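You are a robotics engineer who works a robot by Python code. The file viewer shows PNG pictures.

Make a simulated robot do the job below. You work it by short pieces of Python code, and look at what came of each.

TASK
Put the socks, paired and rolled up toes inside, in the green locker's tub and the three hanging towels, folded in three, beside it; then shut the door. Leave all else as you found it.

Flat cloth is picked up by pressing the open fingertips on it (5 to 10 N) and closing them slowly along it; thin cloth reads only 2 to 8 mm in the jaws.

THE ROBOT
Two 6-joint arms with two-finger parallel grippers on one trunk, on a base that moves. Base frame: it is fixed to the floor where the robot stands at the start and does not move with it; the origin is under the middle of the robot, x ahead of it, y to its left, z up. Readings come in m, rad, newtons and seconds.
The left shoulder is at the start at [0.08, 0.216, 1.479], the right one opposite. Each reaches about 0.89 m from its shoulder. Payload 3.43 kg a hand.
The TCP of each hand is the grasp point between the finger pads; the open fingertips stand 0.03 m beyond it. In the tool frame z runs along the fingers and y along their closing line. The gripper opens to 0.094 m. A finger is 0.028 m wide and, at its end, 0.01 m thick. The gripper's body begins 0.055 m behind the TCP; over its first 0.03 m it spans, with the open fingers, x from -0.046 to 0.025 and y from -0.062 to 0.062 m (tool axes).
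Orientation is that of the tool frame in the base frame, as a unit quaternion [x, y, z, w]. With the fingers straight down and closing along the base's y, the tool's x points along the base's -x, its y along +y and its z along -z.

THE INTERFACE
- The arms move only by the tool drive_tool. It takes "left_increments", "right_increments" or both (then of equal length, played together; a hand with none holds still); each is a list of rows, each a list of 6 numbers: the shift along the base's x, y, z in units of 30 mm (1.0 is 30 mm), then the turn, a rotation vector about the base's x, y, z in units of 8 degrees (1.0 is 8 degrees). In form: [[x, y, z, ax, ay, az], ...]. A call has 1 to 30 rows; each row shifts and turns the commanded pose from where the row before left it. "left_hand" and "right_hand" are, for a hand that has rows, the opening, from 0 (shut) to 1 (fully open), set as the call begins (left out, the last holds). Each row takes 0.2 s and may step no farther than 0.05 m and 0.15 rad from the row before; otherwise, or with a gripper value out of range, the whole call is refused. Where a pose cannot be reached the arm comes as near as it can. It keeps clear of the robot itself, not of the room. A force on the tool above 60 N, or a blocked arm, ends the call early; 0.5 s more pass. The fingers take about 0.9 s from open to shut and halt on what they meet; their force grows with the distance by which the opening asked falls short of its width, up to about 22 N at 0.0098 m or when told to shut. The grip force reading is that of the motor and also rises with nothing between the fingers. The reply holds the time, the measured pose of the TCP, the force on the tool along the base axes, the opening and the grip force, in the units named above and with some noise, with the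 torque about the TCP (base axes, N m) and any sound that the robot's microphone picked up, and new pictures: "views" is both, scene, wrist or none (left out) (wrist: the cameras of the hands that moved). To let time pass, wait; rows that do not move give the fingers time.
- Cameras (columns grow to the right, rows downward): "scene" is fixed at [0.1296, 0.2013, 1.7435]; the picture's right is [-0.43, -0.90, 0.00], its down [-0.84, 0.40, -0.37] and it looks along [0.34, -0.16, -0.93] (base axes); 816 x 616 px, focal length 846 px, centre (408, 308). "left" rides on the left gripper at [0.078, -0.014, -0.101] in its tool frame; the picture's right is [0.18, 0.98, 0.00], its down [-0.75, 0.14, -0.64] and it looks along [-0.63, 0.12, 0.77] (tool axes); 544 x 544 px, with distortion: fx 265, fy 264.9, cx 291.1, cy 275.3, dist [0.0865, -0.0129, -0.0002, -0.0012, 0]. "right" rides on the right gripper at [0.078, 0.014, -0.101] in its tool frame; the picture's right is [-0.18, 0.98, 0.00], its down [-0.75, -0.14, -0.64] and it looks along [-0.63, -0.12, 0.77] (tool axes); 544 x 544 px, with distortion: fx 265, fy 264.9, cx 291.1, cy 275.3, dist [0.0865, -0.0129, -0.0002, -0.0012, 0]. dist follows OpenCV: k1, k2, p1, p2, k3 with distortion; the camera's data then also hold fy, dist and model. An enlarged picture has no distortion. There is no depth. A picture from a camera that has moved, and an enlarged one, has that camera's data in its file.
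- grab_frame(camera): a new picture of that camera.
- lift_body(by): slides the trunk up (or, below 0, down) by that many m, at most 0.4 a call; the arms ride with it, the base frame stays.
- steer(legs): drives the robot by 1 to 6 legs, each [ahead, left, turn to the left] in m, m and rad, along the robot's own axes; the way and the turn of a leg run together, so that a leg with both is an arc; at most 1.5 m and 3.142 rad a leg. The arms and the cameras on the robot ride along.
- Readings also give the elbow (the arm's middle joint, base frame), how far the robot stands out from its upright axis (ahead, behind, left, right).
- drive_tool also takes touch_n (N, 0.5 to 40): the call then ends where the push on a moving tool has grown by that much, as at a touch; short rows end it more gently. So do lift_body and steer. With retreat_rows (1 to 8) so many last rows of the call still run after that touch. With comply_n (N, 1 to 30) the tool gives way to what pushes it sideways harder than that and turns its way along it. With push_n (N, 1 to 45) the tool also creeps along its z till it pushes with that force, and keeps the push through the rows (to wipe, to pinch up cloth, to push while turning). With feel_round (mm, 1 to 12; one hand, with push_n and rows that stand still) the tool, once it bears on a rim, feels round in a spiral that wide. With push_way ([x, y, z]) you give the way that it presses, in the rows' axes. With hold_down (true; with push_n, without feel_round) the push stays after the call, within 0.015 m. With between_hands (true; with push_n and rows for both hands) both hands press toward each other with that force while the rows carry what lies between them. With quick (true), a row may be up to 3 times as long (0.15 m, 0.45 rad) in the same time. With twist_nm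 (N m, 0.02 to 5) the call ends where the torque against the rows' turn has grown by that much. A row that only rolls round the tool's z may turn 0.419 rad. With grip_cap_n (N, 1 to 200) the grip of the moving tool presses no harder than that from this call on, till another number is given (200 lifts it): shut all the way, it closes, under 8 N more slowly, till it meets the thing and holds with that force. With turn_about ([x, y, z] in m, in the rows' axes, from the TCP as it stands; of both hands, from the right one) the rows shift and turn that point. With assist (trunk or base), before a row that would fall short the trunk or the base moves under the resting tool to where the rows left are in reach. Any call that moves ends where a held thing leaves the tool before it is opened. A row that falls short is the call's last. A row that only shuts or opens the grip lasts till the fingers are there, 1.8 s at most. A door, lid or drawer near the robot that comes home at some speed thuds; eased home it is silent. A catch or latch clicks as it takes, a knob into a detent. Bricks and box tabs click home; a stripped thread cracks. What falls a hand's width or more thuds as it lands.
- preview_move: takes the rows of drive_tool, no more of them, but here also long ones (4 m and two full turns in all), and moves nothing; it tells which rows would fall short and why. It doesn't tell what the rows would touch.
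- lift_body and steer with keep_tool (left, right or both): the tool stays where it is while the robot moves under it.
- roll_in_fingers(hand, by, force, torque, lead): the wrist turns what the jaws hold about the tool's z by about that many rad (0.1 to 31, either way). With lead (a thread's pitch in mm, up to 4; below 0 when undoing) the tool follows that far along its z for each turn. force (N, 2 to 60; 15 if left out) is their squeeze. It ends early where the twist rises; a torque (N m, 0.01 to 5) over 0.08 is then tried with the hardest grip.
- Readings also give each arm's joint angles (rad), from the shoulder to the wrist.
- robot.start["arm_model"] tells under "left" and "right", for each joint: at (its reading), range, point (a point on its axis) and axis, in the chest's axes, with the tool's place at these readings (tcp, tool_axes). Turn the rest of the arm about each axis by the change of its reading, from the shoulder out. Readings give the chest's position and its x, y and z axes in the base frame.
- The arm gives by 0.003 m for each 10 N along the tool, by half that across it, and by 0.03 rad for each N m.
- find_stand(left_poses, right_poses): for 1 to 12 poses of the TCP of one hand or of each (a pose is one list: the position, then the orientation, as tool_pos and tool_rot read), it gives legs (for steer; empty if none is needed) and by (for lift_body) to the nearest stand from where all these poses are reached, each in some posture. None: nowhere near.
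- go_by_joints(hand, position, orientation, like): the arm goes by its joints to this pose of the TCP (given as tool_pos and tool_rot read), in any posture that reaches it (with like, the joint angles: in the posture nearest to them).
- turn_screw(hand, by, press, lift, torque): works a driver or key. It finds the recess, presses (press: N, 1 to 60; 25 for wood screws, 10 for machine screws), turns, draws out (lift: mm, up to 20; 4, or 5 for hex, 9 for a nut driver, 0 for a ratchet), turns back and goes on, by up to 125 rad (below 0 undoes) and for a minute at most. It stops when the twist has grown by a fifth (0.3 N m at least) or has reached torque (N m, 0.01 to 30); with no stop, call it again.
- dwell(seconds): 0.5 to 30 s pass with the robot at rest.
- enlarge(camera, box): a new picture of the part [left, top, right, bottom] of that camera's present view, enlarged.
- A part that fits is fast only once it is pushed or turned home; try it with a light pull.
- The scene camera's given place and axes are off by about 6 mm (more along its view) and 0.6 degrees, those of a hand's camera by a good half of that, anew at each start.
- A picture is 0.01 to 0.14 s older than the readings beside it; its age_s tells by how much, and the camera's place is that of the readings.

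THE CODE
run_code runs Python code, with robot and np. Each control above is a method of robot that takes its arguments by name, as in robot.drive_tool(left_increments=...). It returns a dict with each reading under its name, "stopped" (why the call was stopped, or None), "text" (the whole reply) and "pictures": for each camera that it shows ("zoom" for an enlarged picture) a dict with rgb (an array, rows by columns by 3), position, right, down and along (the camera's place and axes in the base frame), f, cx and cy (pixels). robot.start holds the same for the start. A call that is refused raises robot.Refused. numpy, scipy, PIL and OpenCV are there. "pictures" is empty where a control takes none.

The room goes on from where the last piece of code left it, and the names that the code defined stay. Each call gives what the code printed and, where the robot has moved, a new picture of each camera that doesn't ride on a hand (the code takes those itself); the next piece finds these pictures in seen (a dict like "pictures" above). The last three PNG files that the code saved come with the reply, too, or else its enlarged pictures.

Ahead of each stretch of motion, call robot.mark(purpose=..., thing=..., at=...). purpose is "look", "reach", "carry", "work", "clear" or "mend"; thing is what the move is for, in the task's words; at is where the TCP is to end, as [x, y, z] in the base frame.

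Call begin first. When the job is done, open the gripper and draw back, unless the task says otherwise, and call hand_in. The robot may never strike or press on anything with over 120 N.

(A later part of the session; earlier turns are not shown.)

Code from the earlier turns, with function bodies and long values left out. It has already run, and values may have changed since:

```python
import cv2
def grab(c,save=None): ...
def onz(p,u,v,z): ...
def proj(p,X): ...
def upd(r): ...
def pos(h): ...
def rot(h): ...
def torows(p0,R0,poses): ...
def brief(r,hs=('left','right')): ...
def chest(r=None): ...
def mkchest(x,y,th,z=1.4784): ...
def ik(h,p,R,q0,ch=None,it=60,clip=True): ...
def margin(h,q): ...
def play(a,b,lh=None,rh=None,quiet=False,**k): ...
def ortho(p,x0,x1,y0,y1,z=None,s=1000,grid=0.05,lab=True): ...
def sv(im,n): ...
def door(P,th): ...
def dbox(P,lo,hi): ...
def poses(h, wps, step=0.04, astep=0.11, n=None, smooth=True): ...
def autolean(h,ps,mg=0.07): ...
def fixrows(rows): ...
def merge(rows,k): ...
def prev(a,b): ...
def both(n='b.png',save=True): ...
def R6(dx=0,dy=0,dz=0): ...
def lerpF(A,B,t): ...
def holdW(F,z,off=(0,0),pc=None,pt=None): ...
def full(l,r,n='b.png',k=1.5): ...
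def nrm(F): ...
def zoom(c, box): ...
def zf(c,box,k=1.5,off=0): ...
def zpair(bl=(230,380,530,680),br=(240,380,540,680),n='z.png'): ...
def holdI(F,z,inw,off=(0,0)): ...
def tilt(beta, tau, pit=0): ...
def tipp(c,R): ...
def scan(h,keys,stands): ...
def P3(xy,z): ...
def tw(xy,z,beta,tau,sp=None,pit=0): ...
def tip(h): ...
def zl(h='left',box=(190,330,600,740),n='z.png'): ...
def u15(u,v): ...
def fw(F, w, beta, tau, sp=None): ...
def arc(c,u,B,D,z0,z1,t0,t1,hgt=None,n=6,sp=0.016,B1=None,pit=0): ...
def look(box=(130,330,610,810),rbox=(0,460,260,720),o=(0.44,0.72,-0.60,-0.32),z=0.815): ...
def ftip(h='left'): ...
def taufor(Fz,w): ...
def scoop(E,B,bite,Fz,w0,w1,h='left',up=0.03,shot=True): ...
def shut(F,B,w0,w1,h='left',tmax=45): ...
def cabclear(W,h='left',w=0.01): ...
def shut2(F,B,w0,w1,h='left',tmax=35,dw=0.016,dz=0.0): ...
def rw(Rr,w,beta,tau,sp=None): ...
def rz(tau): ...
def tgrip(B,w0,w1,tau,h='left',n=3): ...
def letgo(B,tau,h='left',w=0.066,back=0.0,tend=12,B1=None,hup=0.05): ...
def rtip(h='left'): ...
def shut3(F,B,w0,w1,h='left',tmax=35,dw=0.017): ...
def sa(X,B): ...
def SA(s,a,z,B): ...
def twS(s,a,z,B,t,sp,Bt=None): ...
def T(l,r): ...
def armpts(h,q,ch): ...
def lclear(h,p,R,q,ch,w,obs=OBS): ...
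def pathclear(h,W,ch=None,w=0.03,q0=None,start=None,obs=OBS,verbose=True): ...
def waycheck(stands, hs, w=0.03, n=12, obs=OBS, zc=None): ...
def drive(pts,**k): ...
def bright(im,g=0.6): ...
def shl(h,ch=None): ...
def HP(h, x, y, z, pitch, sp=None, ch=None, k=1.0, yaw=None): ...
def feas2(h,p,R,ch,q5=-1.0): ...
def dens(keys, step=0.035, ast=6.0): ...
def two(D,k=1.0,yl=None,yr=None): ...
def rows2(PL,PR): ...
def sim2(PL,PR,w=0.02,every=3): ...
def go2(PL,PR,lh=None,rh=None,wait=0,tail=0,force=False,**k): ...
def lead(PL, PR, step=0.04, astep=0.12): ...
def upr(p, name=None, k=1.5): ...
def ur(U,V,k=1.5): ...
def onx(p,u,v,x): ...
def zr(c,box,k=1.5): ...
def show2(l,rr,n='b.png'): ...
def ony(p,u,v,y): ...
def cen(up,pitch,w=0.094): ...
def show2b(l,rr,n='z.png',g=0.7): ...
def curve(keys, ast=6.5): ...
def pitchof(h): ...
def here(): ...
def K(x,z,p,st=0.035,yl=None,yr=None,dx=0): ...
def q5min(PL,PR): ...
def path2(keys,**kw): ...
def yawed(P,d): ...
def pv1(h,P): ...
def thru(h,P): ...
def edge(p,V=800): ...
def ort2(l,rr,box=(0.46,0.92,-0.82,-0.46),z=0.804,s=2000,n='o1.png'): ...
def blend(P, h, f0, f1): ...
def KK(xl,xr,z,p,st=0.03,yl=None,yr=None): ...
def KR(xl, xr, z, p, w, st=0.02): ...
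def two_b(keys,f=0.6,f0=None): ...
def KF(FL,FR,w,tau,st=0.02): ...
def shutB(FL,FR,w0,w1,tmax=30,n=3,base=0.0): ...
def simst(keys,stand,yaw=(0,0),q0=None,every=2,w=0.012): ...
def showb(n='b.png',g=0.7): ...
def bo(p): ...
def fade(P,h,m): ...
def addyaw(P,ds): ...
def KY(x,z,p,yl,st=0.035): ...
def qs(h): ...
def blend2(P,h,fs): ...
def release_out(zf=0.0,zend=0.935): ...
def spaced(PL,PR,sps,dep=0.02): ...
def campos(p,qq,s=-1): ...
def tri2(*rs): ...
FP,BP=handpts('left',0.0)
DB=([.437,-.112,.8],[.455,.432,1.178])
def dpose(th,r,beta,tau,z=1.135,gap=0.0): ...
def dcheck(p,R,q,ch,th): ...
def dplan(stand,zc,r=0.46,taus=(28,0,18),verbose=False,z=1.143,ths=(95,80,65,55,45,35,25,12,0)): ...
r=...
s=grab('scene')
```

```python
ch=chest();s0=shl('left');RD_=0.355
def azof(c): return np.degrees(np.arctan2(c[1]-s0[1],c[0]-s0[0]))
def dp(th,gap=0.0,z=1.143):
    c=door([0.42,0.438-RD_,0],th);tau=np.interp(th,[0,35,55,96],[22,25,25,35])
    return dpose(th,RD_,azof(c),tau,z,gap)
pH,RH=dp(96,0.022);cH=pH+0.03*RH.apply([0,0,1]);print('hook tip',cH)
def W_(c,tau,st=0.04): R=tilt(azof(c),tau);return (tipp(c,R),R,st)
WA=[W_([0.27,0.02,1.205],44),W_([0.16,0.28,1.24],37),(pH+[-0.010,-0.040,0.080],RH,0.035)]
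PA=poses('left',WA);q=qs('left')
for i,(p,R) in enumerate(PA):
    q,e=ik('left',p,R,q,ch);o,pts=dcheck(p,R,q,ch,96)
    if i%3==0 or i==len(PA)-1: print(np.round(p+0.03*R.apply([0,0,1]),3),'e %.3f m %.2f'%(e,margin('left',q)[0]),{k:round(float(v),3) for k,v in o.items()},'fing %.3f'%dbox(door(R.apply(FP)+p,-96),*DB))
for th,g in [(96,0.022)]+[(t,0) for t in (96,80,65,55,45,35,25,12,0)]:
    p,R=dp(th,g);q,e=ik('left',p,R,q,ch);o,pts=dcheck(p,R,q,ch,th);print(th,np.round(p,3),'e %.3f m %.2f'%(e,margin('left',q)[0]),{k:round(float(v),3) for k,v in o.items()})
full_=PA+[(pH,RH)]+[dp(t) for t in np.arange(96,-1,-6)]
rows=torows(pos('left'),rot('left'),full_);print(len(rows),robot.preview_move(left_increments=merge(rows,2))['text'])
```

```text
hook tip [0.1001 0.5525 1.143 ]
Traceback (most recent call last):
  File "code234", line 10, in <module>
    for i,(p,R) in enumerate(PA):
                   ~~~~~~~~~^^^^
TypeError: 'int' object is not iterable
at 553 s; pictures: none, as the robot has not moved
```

```python
PA=poses('left',WA,n=poses('left',WA));q=qs('left')
for i,(p,R) in enumerate(PA):
    q,e=ik('left',p,R,q,ch);o,pts=dcheck(p,R,q,ch,96)
    if i%3==0 or i==len(PA)-1: print(np.round(p+0.03*R.apply([0,0,1]),3),'e %.3f m %.2f'%(e,margin('left',q)[0]),{k:round(float(v),3) for k,v in o.items()},'fing %.3f'%dbox(door(R.apply(FP)+p,-96),*DB))
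for th,g in [(96,0.022)]+[(t,0) for t in (96,80,65,55,45,35,25,12,0)]:
    p,R=dp(th,g);q,e=ik('left',p,R,q,ch);o,pts=dcheck(p,R,q,ch,th);print(th,np.round(p,3),'e %.3f m %.2f'%(e,margin('left',q)[0]),{k:round(float(v),3) for k,v in o.items()})
full_=PA+[(pH,RH)]+[dp(t) for t in np.arange(96,-1,-6)]
rows=torows(pos('left'),rot('left'),full_);print(len(rows),robot.preview_move(left_increments=merge(rows,2))['text'])
```

```text
[ 0.312 -0.19   1.162] e 0.000 m 0.13 {'body': 0.21, 'hnd': 0.68, 'ua': 0.642, 'fa': 0.652} fing 0.613
[ 0.29  -0.077  1.185] e 0.000 m 0.07 {'body': 0.198, 'hnd': 0.592, 'ua': 0.643, 'fa': 0.582} fing 0.504
[0.264 0.035 1.207] e 0.000 m 0.14 {'body': 0.221, 'hnd': 0.512, 'ua': 0.597, 'fa': 0.499} fing 0.396
[0.218 0.143 1.221] e 0.000 m 0.17 {'body': 0.256, 'hnd': 0.441, 'ua': 0.538, 'fa': 0.428} fing 0.297
[0.172 0.251 1.236] e 0.000 m 0.16 {'body': 0.256, 'hnd': 0.362, 'ua': 0.47, 'fa': 0.36} fing 0.202
[0.139 0.351 1.235] e 0.000 m 0.27 {'body': 0.19, 'hnd': 0.282, 'ua': 0.417, 'fa': 0.29} fing 0.115
[0.11  0.448 1.228] e 0.000 m 0.46 {'body': 0.13, 'hnd': 0.22, 'ua': 0.373, 'fa': 0.228} fing 0.048
[0.09  0.513 1.223] e 0.000 m 0.65 {'body': 0.092, 'hnd': 0.197, 'ua': 0.353, 'fa': 0.198} fing 0.044
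96 [0.096 0.536 1.168] e 0.006 m 0.29 {'body': 0.006, 'hnd': 0.149, 'ua': 0.358, 'fa': 0.112}
96 [0.093 0.514 1.168] e 0.000 m 0.61 {'body': 0.016, 'hnd': 0.148, 'ua': 0.352, 'fa': 0.116}
80 [0.082 0.414 1.169] e 0.000 m 0.53 {'body': 0.012, 'hnd': 0.147, 'ua': 0.259, 'fa': 0.117}
65 [0.098 0.318 1.17 ] e 0.000 m 0.30 {'body': 0.012, 'hnd': 0.14, 'ua': 0.167, 'fa': 0.093}
55 [0.126 0.255 1.17 ] e 0.000 m 0.18 {'body': 0.016, 'hnd': 0.141, 'ua': 0.116, 'fa': 0.056}
45 [0.166 0.198 1.17 ] e 0.000 m 0.13 {'body': 0.016, 'hnd': 0.14, 'ua': 0.095, 'fa': 0.031}
35 [0.215 0.15  1.17 ] e 0.000 m 0.12 {'body': 0.016, 'hnd': 0.14, 'ua': 0.101, 'fa': 0.037}
25 [0.264 0.118 1.17 ] e 0.000 m 0.12 {'body': 0.019, 'hnd': 0.139, 'ua': 0.135, 'fa': 0.077}
12 [0.338 0.089 1.171] e 0.000 m 0.15 {'body': 0.039, 'hnd': 0.142, 'ua': 0.204, 'fa': 0.131}
0 [0.412 0.077 1.171] e 0.000 m 0.24 {'body': 0.048, 'hnd': 0.147, 'ua': 0.267, 'fa': 0.149}
39 left hand would fall short: row 11 (row 11: the arm is stretched; short by 0.006 m and 0.0 rad; another posture of the arm reaches the last pose; with assist the robot looks for a place from which the rows are in reach)
at 553 s; pictures: scene
```

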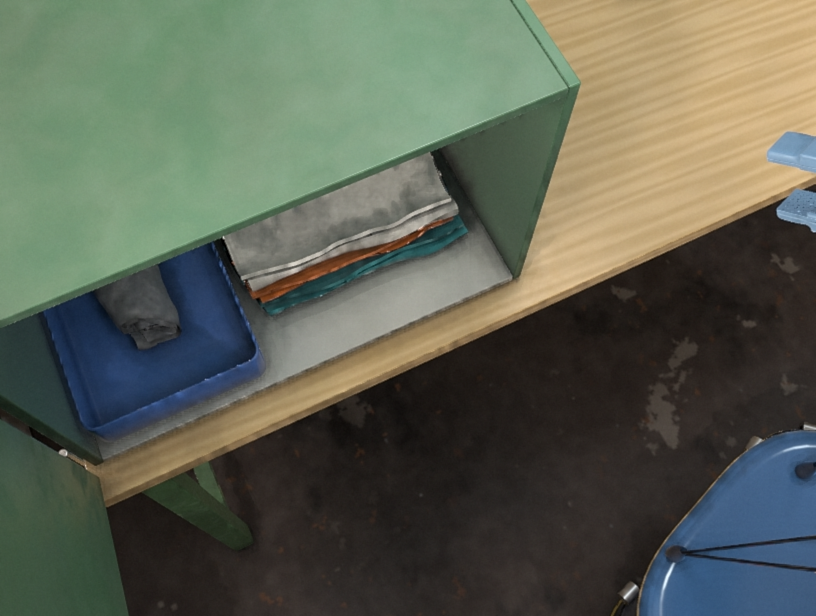

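```python
pH,RH=dp(96,0.008)
WA=[W_([0.27,0.02,1.205],44),W_([0.16,0.28,1.24],37),(pH+[-0.008,-0.028,0.072],RH,0.035)]
PA=poses('left',WA,n=poses('left',WA))
full_=PA+[(pH,RH)]+[dp(t) for t in np.arange(96,-1,-6)]
rows=torows(pos('left'),rot('left'),full_);t=robot.preview_move(left_increments=merge(rows,2))['text'];print(t)
assert 'fall short' not in t
robot.mark(purpose='reach',thing="the green locker's door",at=[float(x) for x in pH])
r=play(torows(pos('left'),rot('left'),PA),None,lh=0.0)
l=grab('left');im=l['rgb'].copy()
for X in ([0.437,y,1.178] for y in np.arange(-0.11,0.43,0.03)):
    for dx,col in((0,(255,0,0)),(0.018,(255,255,0))):
        P=door(np.array(X)+[dx,0,0],96)
        if (P-l['position'])@np.array(l['along'])>0.04:
            u,v=proj(l,P)[0];cv2.circle(im,(int(u),int(v)),2,col,-1)
sv(cv2.resize(np.rot90(im,1).copy(),None,fx=1.5,fy=1.5,interpolation=cv2.INTER_CUBIC),'b.png')
```

```text
every row is in reach
t 558.5 stopped: None base [-0.1066, -0.4599, 0.343] trunk [-0.83, 0.01]
  left [0.0867, 0.4948, 1.2388] [0.124, 0.945, 0.299, 0.039] F [2.1, -2.4, -4.4] w 0.0 g 16.3 q [0.981, 0.963, 0.0, 0.993, 0.007, -1.342, -1.583] elb [-0.02, 0.082, 1.322]
   ["left joints allow a turn about the tool's z of: [1.396, -4.538]"]
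at 559 s; pictures: scene, b.png
```

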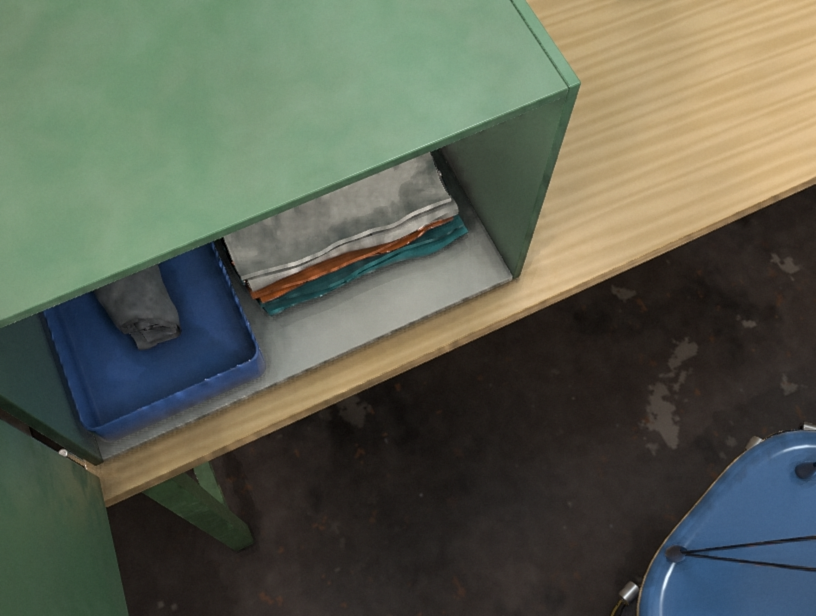

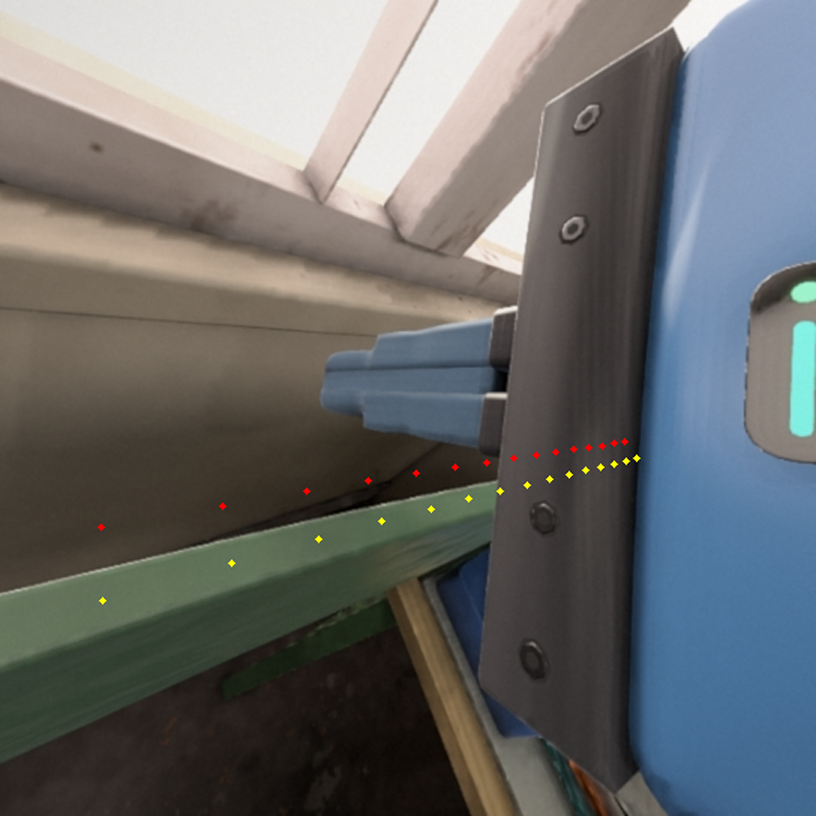

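```python
for UV in [(245,530),(330,503),(400,478)]: print('floor line',np.round(onz(l,*ur(*UV),0.0),3))
for UV in [(0,592),(200,547),(490,484),(0,668),(200,604),(490,508)]: print('door top',np.round(onz(l,*ur(*UV),1.178),3),np.round(door(onz(l,*ur(*UV),1.178),-96),3))
z1=zr('left',(0,400,520,720));sv(cv2.resize(bright(np.rot90(z1['rgb'],1).copy(),0.5),(1300,800),interpolation=cv2.INTER_CUBIC),'z.png')
print(tip('left'))
```

```text
floor line [0.592 0.746 0.   ]
floor line [0.914 0.741 0.   ]
floor line [1.305 0.749 0.   ]
door top [0.002 0.482 1.178] [ 0.447 -0.007  1.178]
door top [0.041 0.477 1.178] [0.448 0.032 1.178]
door top [0.19  0.459 1.178] [0.45  0.182 1.178]
door top [0.002 0.467 1.178] [ 0.462 -0.006  1.178]
door top [0.038 0.462 1.178] [0.463 0.03  1.178]
door top [0.179 0.448 1.178] [0.463 0.173 1.178]
[0.0911 0.5115 1.2143]
at 559 s; pictures: z.png
```

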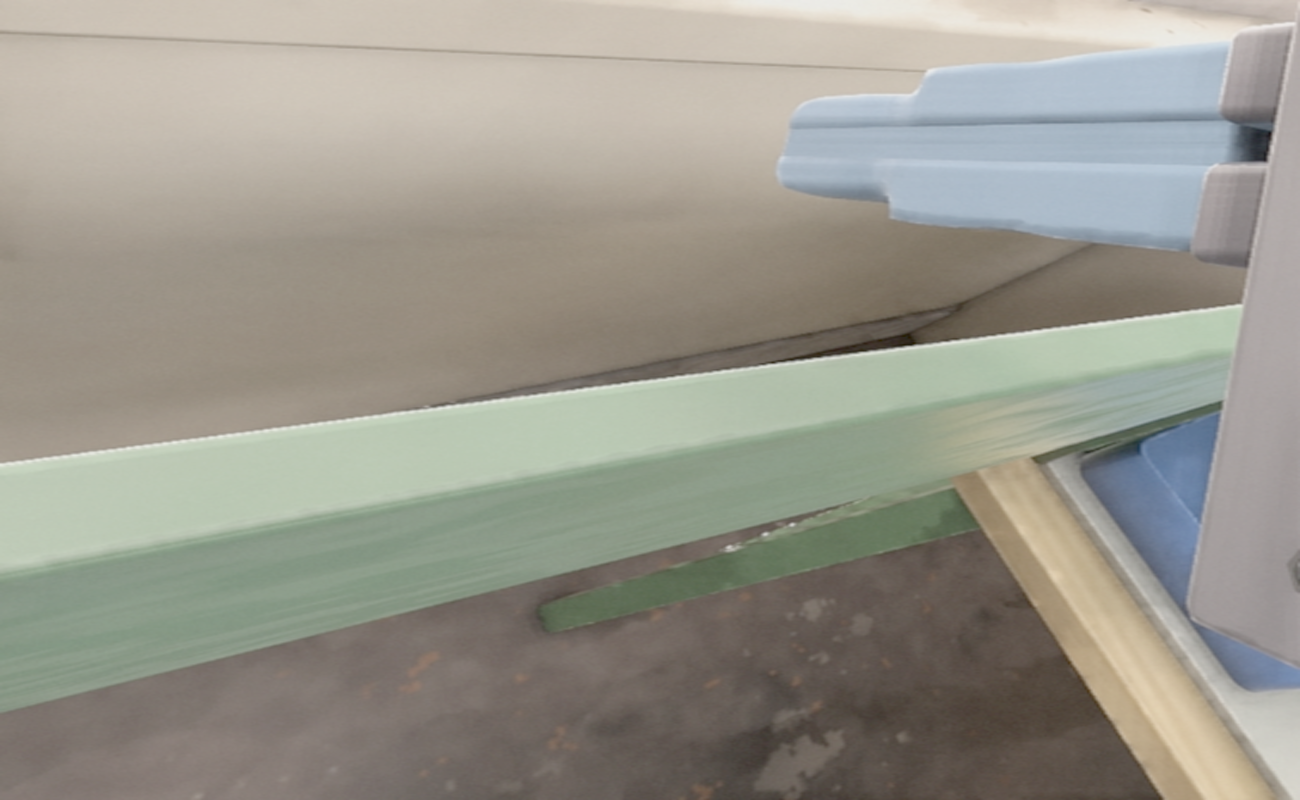

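```python
pH,RH=dp(96,0.002)
P1=poses('left',[(pH,RH,0.025)],n=poses('left',[(pH,RH,0.025)]))
steps=[1.5,2.2,3,3.6]+[4]*16+[3.6,3.2,2.8,2.3,1.8,1.2,0.8]
ths=96-np.cumsum(steps);print(len(ths),ths[-1])
P2=[dp(t) for t in ths]
rows=torows(pos('left'),rot('left'),P1+P2);print(len(rows),robot.preview_move(left_increments=merge(rows,2))['text'])
r=play(rows[:len(P1)],None)
if not r['stopped']:
    robot.mark(purpose='work',thing="the green locker's door (shut it)",at=[float(x) for x in dp(0)[0]])
    r=play(torows(pos('left'),rot('left'),P2),None)
l=grab('left');sv(cv2.resize(np.rot90(l['rgb'],1).copy(),None,fx=1.5,fy=1.5,interpolation=cv2.INTER_CUBIC),'b.png')
```

```text
27 6.000000000000014
30 every row is in reach
t 560.3 stopped: None base [-0.1066, -0.46, 0.343] trunk [-0.83, 0.01]
  left [0.0921, 0.5153, 1.1688] [0.124, 0.945, 0.299, 0.039] F [1.3, -1.2, -4.3] w 0.0 g 15.9 q [0.981, 1.021, 0.0, 0.653, 0.007, -1.061, -1.585] elb [-0.018, 0.091, 1.341]
   ["left joints allow a turn about the tool's z of: [1.396, -4.538]"]
t 566.1 stopped: None base [-0.1066, -0.46, 0.341] trunk [-0.83, 0.01]
  left [0.3752, 0.081, 1.1705] [0.465, 0.864, 0.17, 0.091] F [-1.5, -2.7, -2.1] w 0.0 g 16.6 q [0.234, 0.515, 0.0, 1.693, -0.005, -1.82, -1.564] elb [0.078, -0.113, 1.202]
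   ["left joints allow a turn about the tool's z of: [1.396, -4.538]"]
at 566 s; pictures: scene, b.png
```

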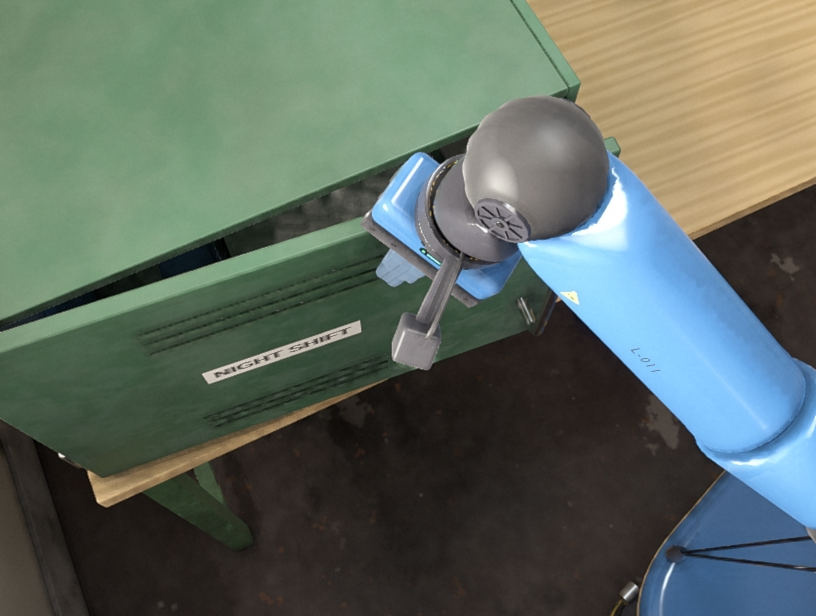

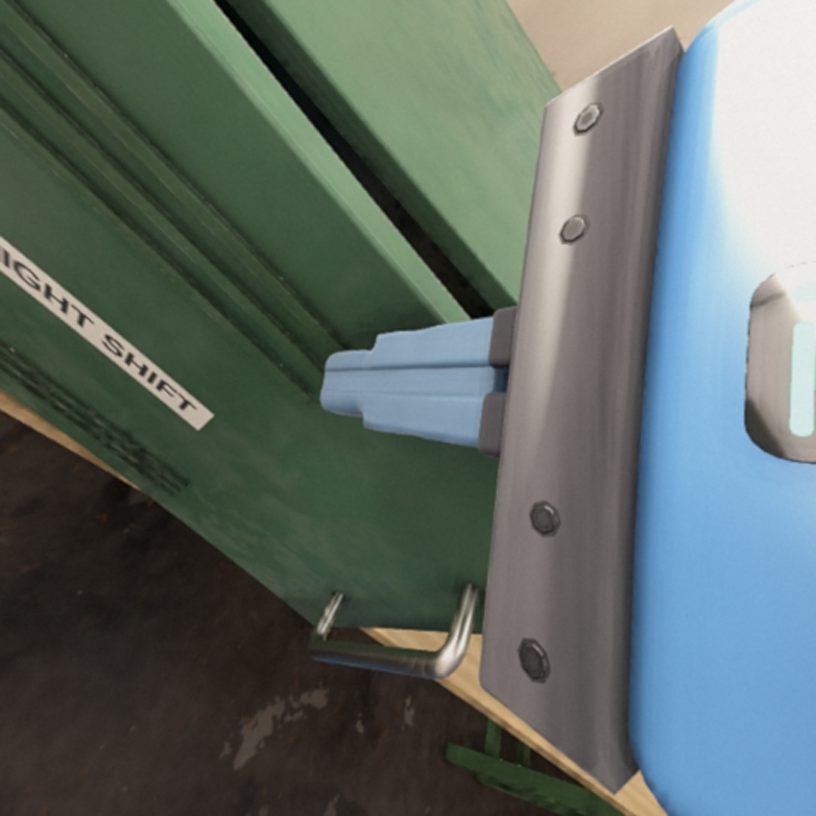

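```python
p0,_=dp(0);d=p0+np.array([0.008,0,0])-pos('left');print(d)
n=12;rows=[list(d/n/0.03)+[0,0,0] for _ in range(n)]
r=play(rows,None,touch_n=8)
print(tip('left'),p0)
l=grab('left');sv(cv2.resize(np.rot90(l['rgb'],1).copy(),None,fx=1.5,fy=1.5,interpolation=cv2.INTER_CUBIC),'b.png')
```

```text
[ 0.045  -0.0038  0.0003]
t 569.1 stopped: stopped in row 12 (left hand): the force on the tool changed by as much as was asked; the commanded pose now lies on the row's line, as far along as the tool got base [-0.1064, -0.4599, 0.341] trunk [-0.83, 0.01]
  left [0.4096, 0.0777, 1.1704] [0.465, 0.865, 0.169, 0.086] F [-2.3, 2.0, -0.8] w 0.0 g 15.9 q [0.19, 0.588, 0.0, 1.56, -0.03, -1.772, -1.527] elb [0.101, -0.11, 1.218]
   ["left joints allow a turn about the tool's z of: [1.396, -4.538]", 'heard: click', "stopped in row 12 (left hand): the force on the tool changed by as much as was asked; the commanded pose now lies on the row's line, as far along as the tool got"]
[0.4188 0.0841 1.1426] [0.4122 0.0772 1.1708]
at 569 s; pictures: scene, b.png
```

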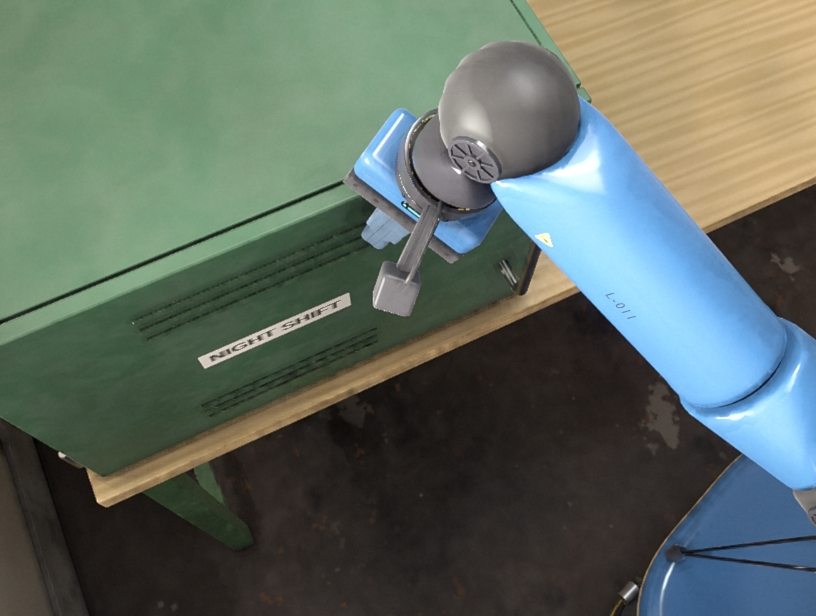

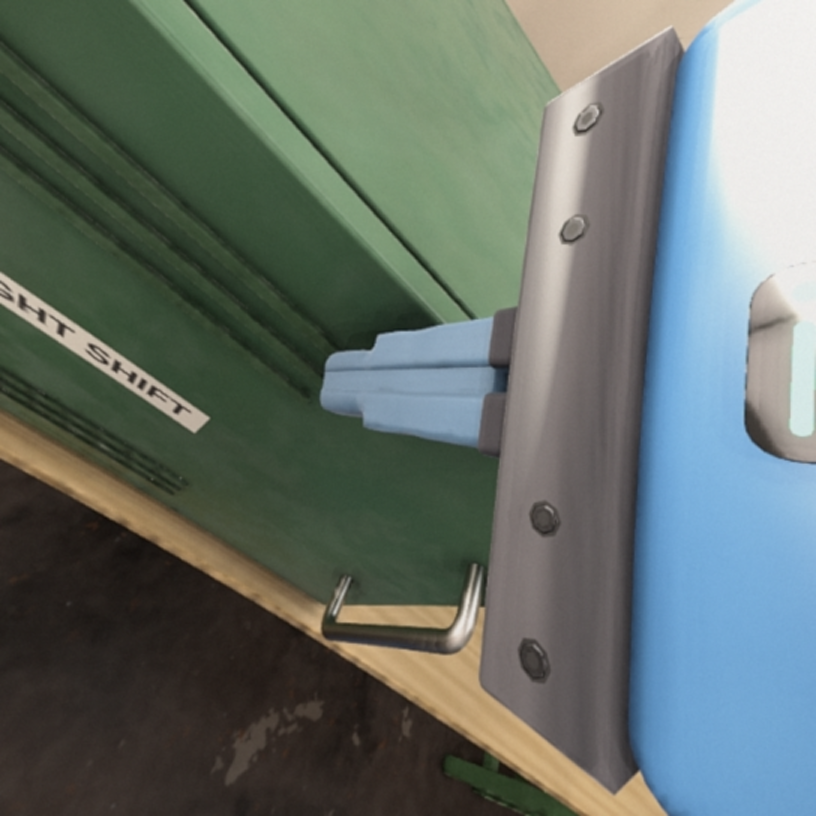

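```python
c0=tip('left')
Wb=[W_(c0+[-0.05,-0.02,0.005],28,0.025),W_([0.31,-0.06,1.15],40,0.035),W_([0.31,-0.20,1.15],50,0.035)]
PB=poses('left',Wb,n=poses('left',Wb));rows=torows(pos('left'),rot('left'),PB)
t=robot.preview_move(left_increments=rows)['text'];print(len(rows),t);assert 'fall short' not in t
robot.mark(purpose='clear',thing="the green locker's door",at=[float(x) for x in PB[-1][0]])
r=play(rows,None,lh=0.6)
s=grab('scene');s_0=robot.start['pictures']['scene']
sv(np.hstack([s_0['rgb'],s['rgb']]),'cmp.png')
a=cv2.resize(s_0['rgb'][40:330,420:680],None,fx=3,fy=3,interpolation=cv2.INTER_CUBIC);b=cv2.resize(s['rgb'][40:330,420:680],None,fx=3,fy=3,interpolation=cv2.INTER_CUBIC)
sv(np.hstack([a,b]),'cmp2.png')
```

```text
11 every row is in reach
t 571.9 stopped: None base [-0.1066, -0.46, 0.343] trunk [-0.83, 0.01]
  left [0.2896, -0.2011, 1.17] [0.621, 0.658, 0.309, 0.293] F [1.8, 2.1, -1.3] w 0.0564 g 0.0 q [-0.267, -0.22, 0.0, 2.445, 0.014, -1.344, -1.583] elb [-0.142, -0.23, 1.137]
   ["left joints allow a turn about the tool's z of: [1.396, -4.538]"]
at 572 s; pictures: scene, cmp.png, cmp2.png
```

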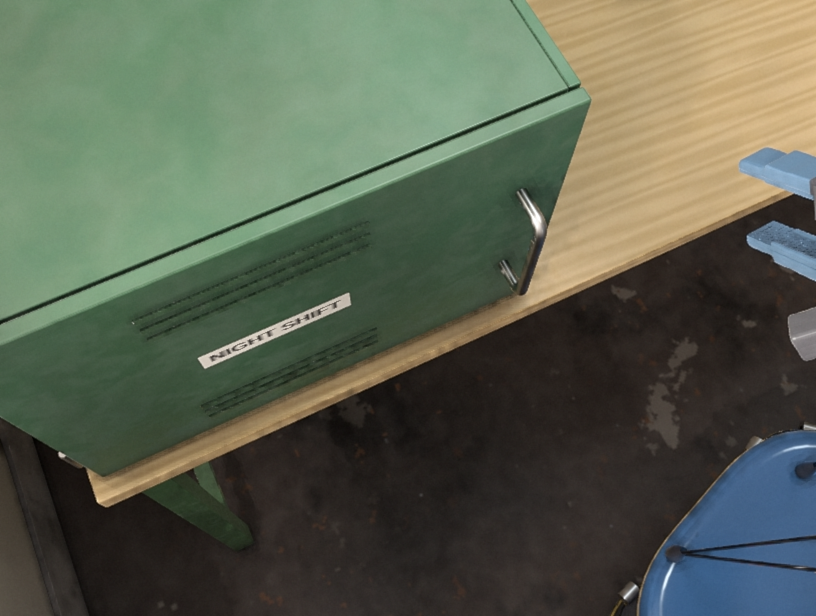

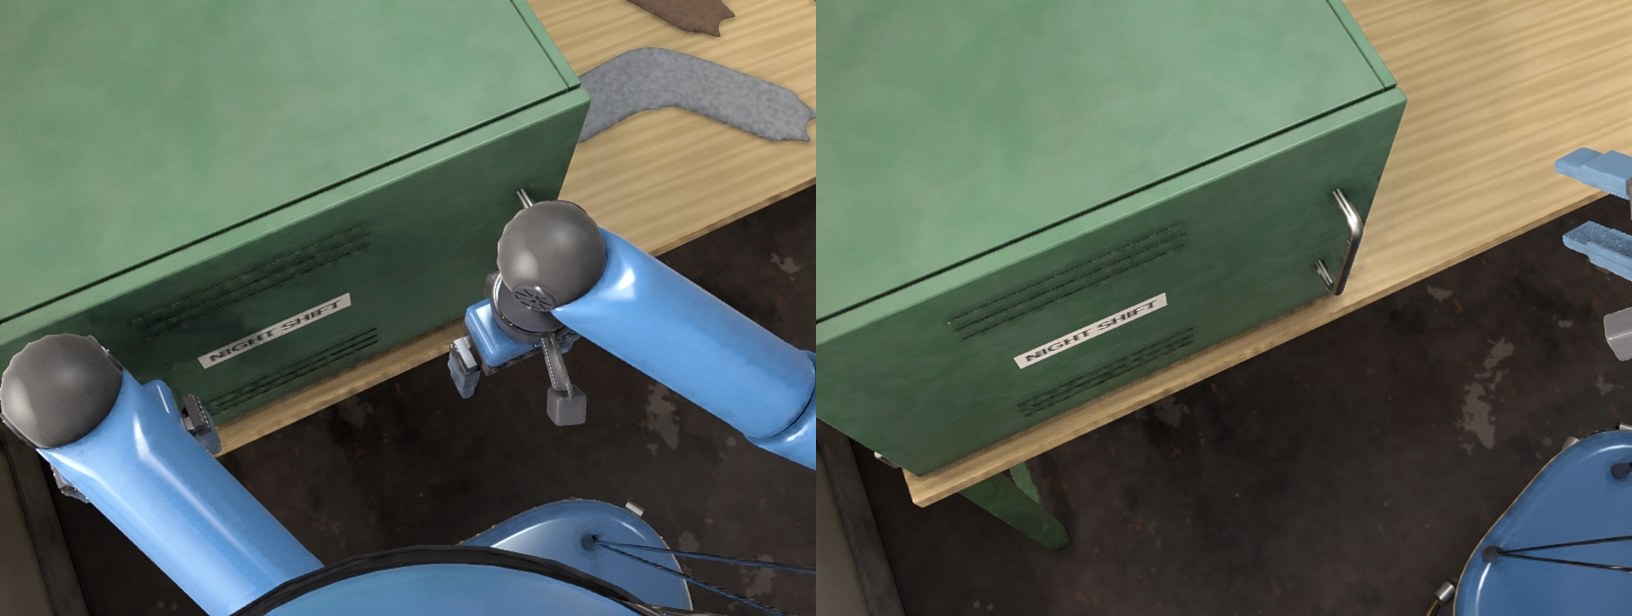

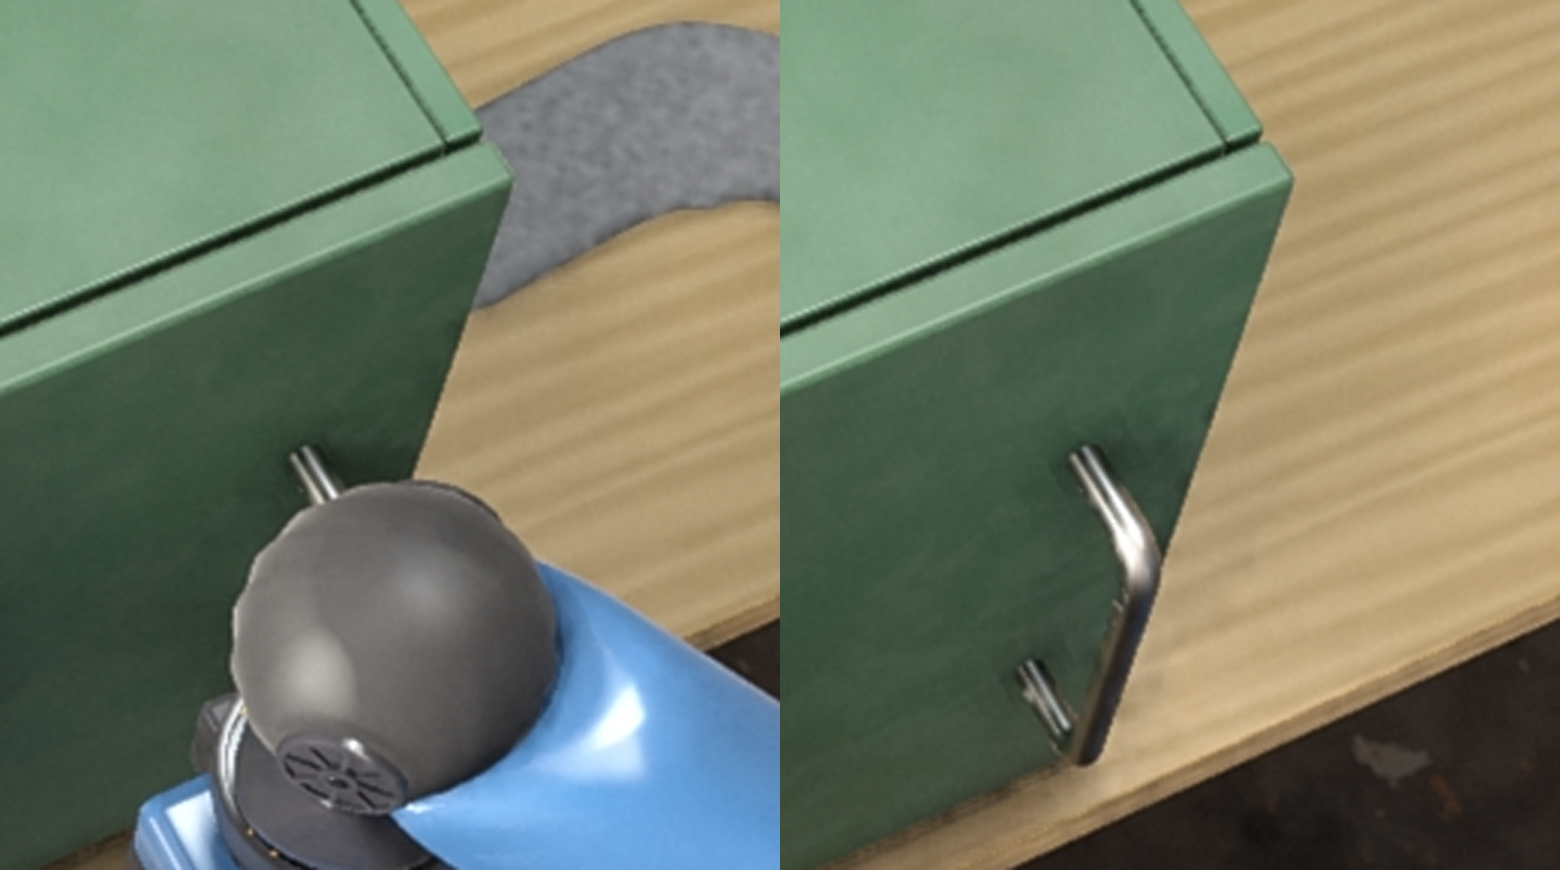

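```python
l,rr=both(save=False);show2(l,rr)
```

```text
at 572 s; pictures: b.png
```

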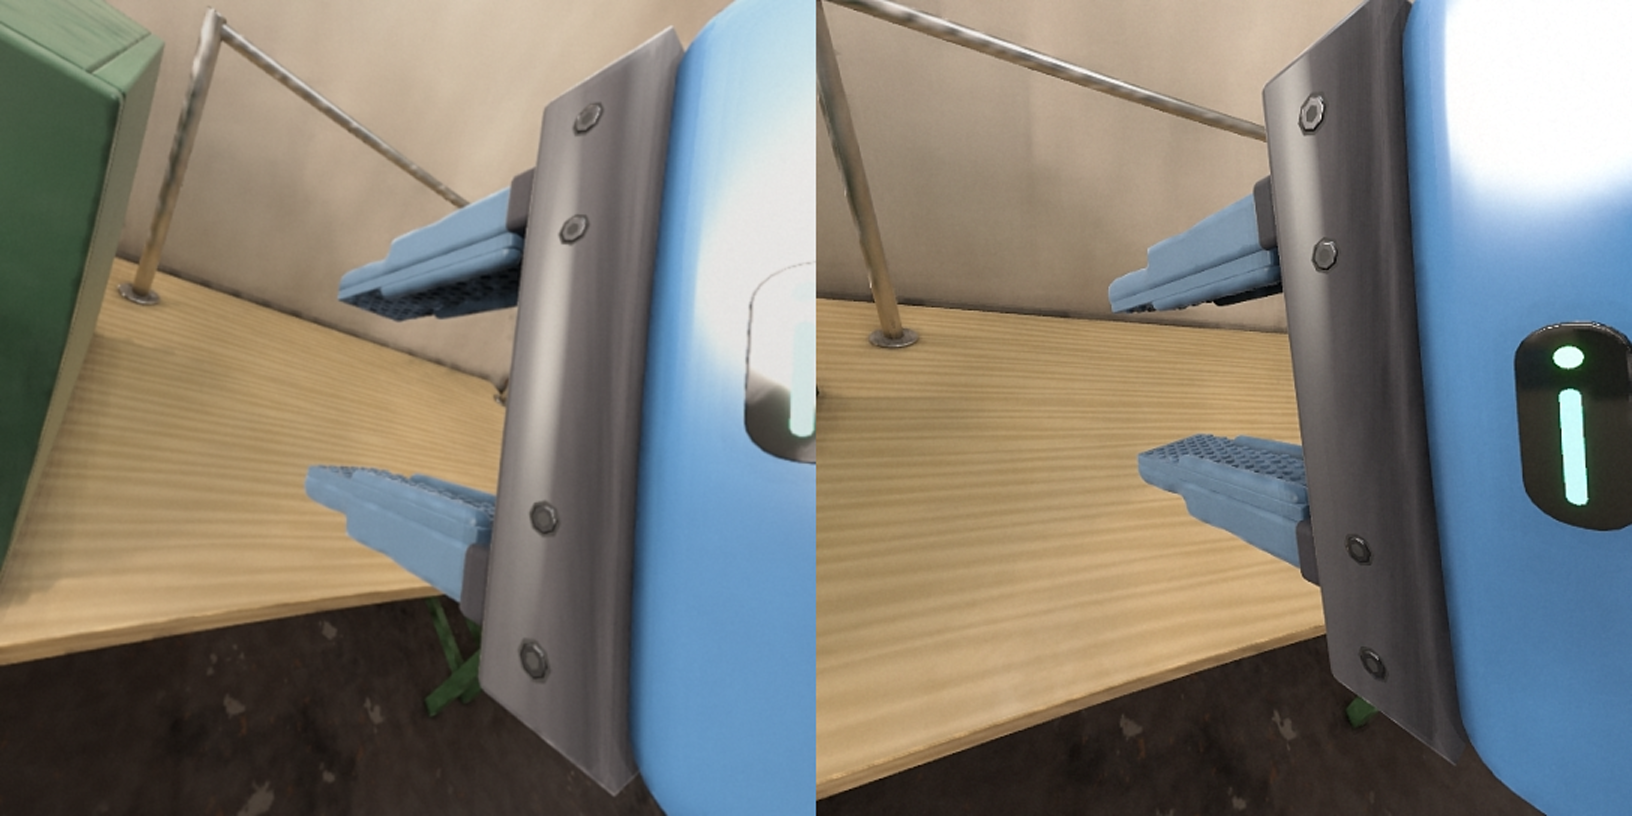

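Request:
hand_in()

```text
Handed in.
```

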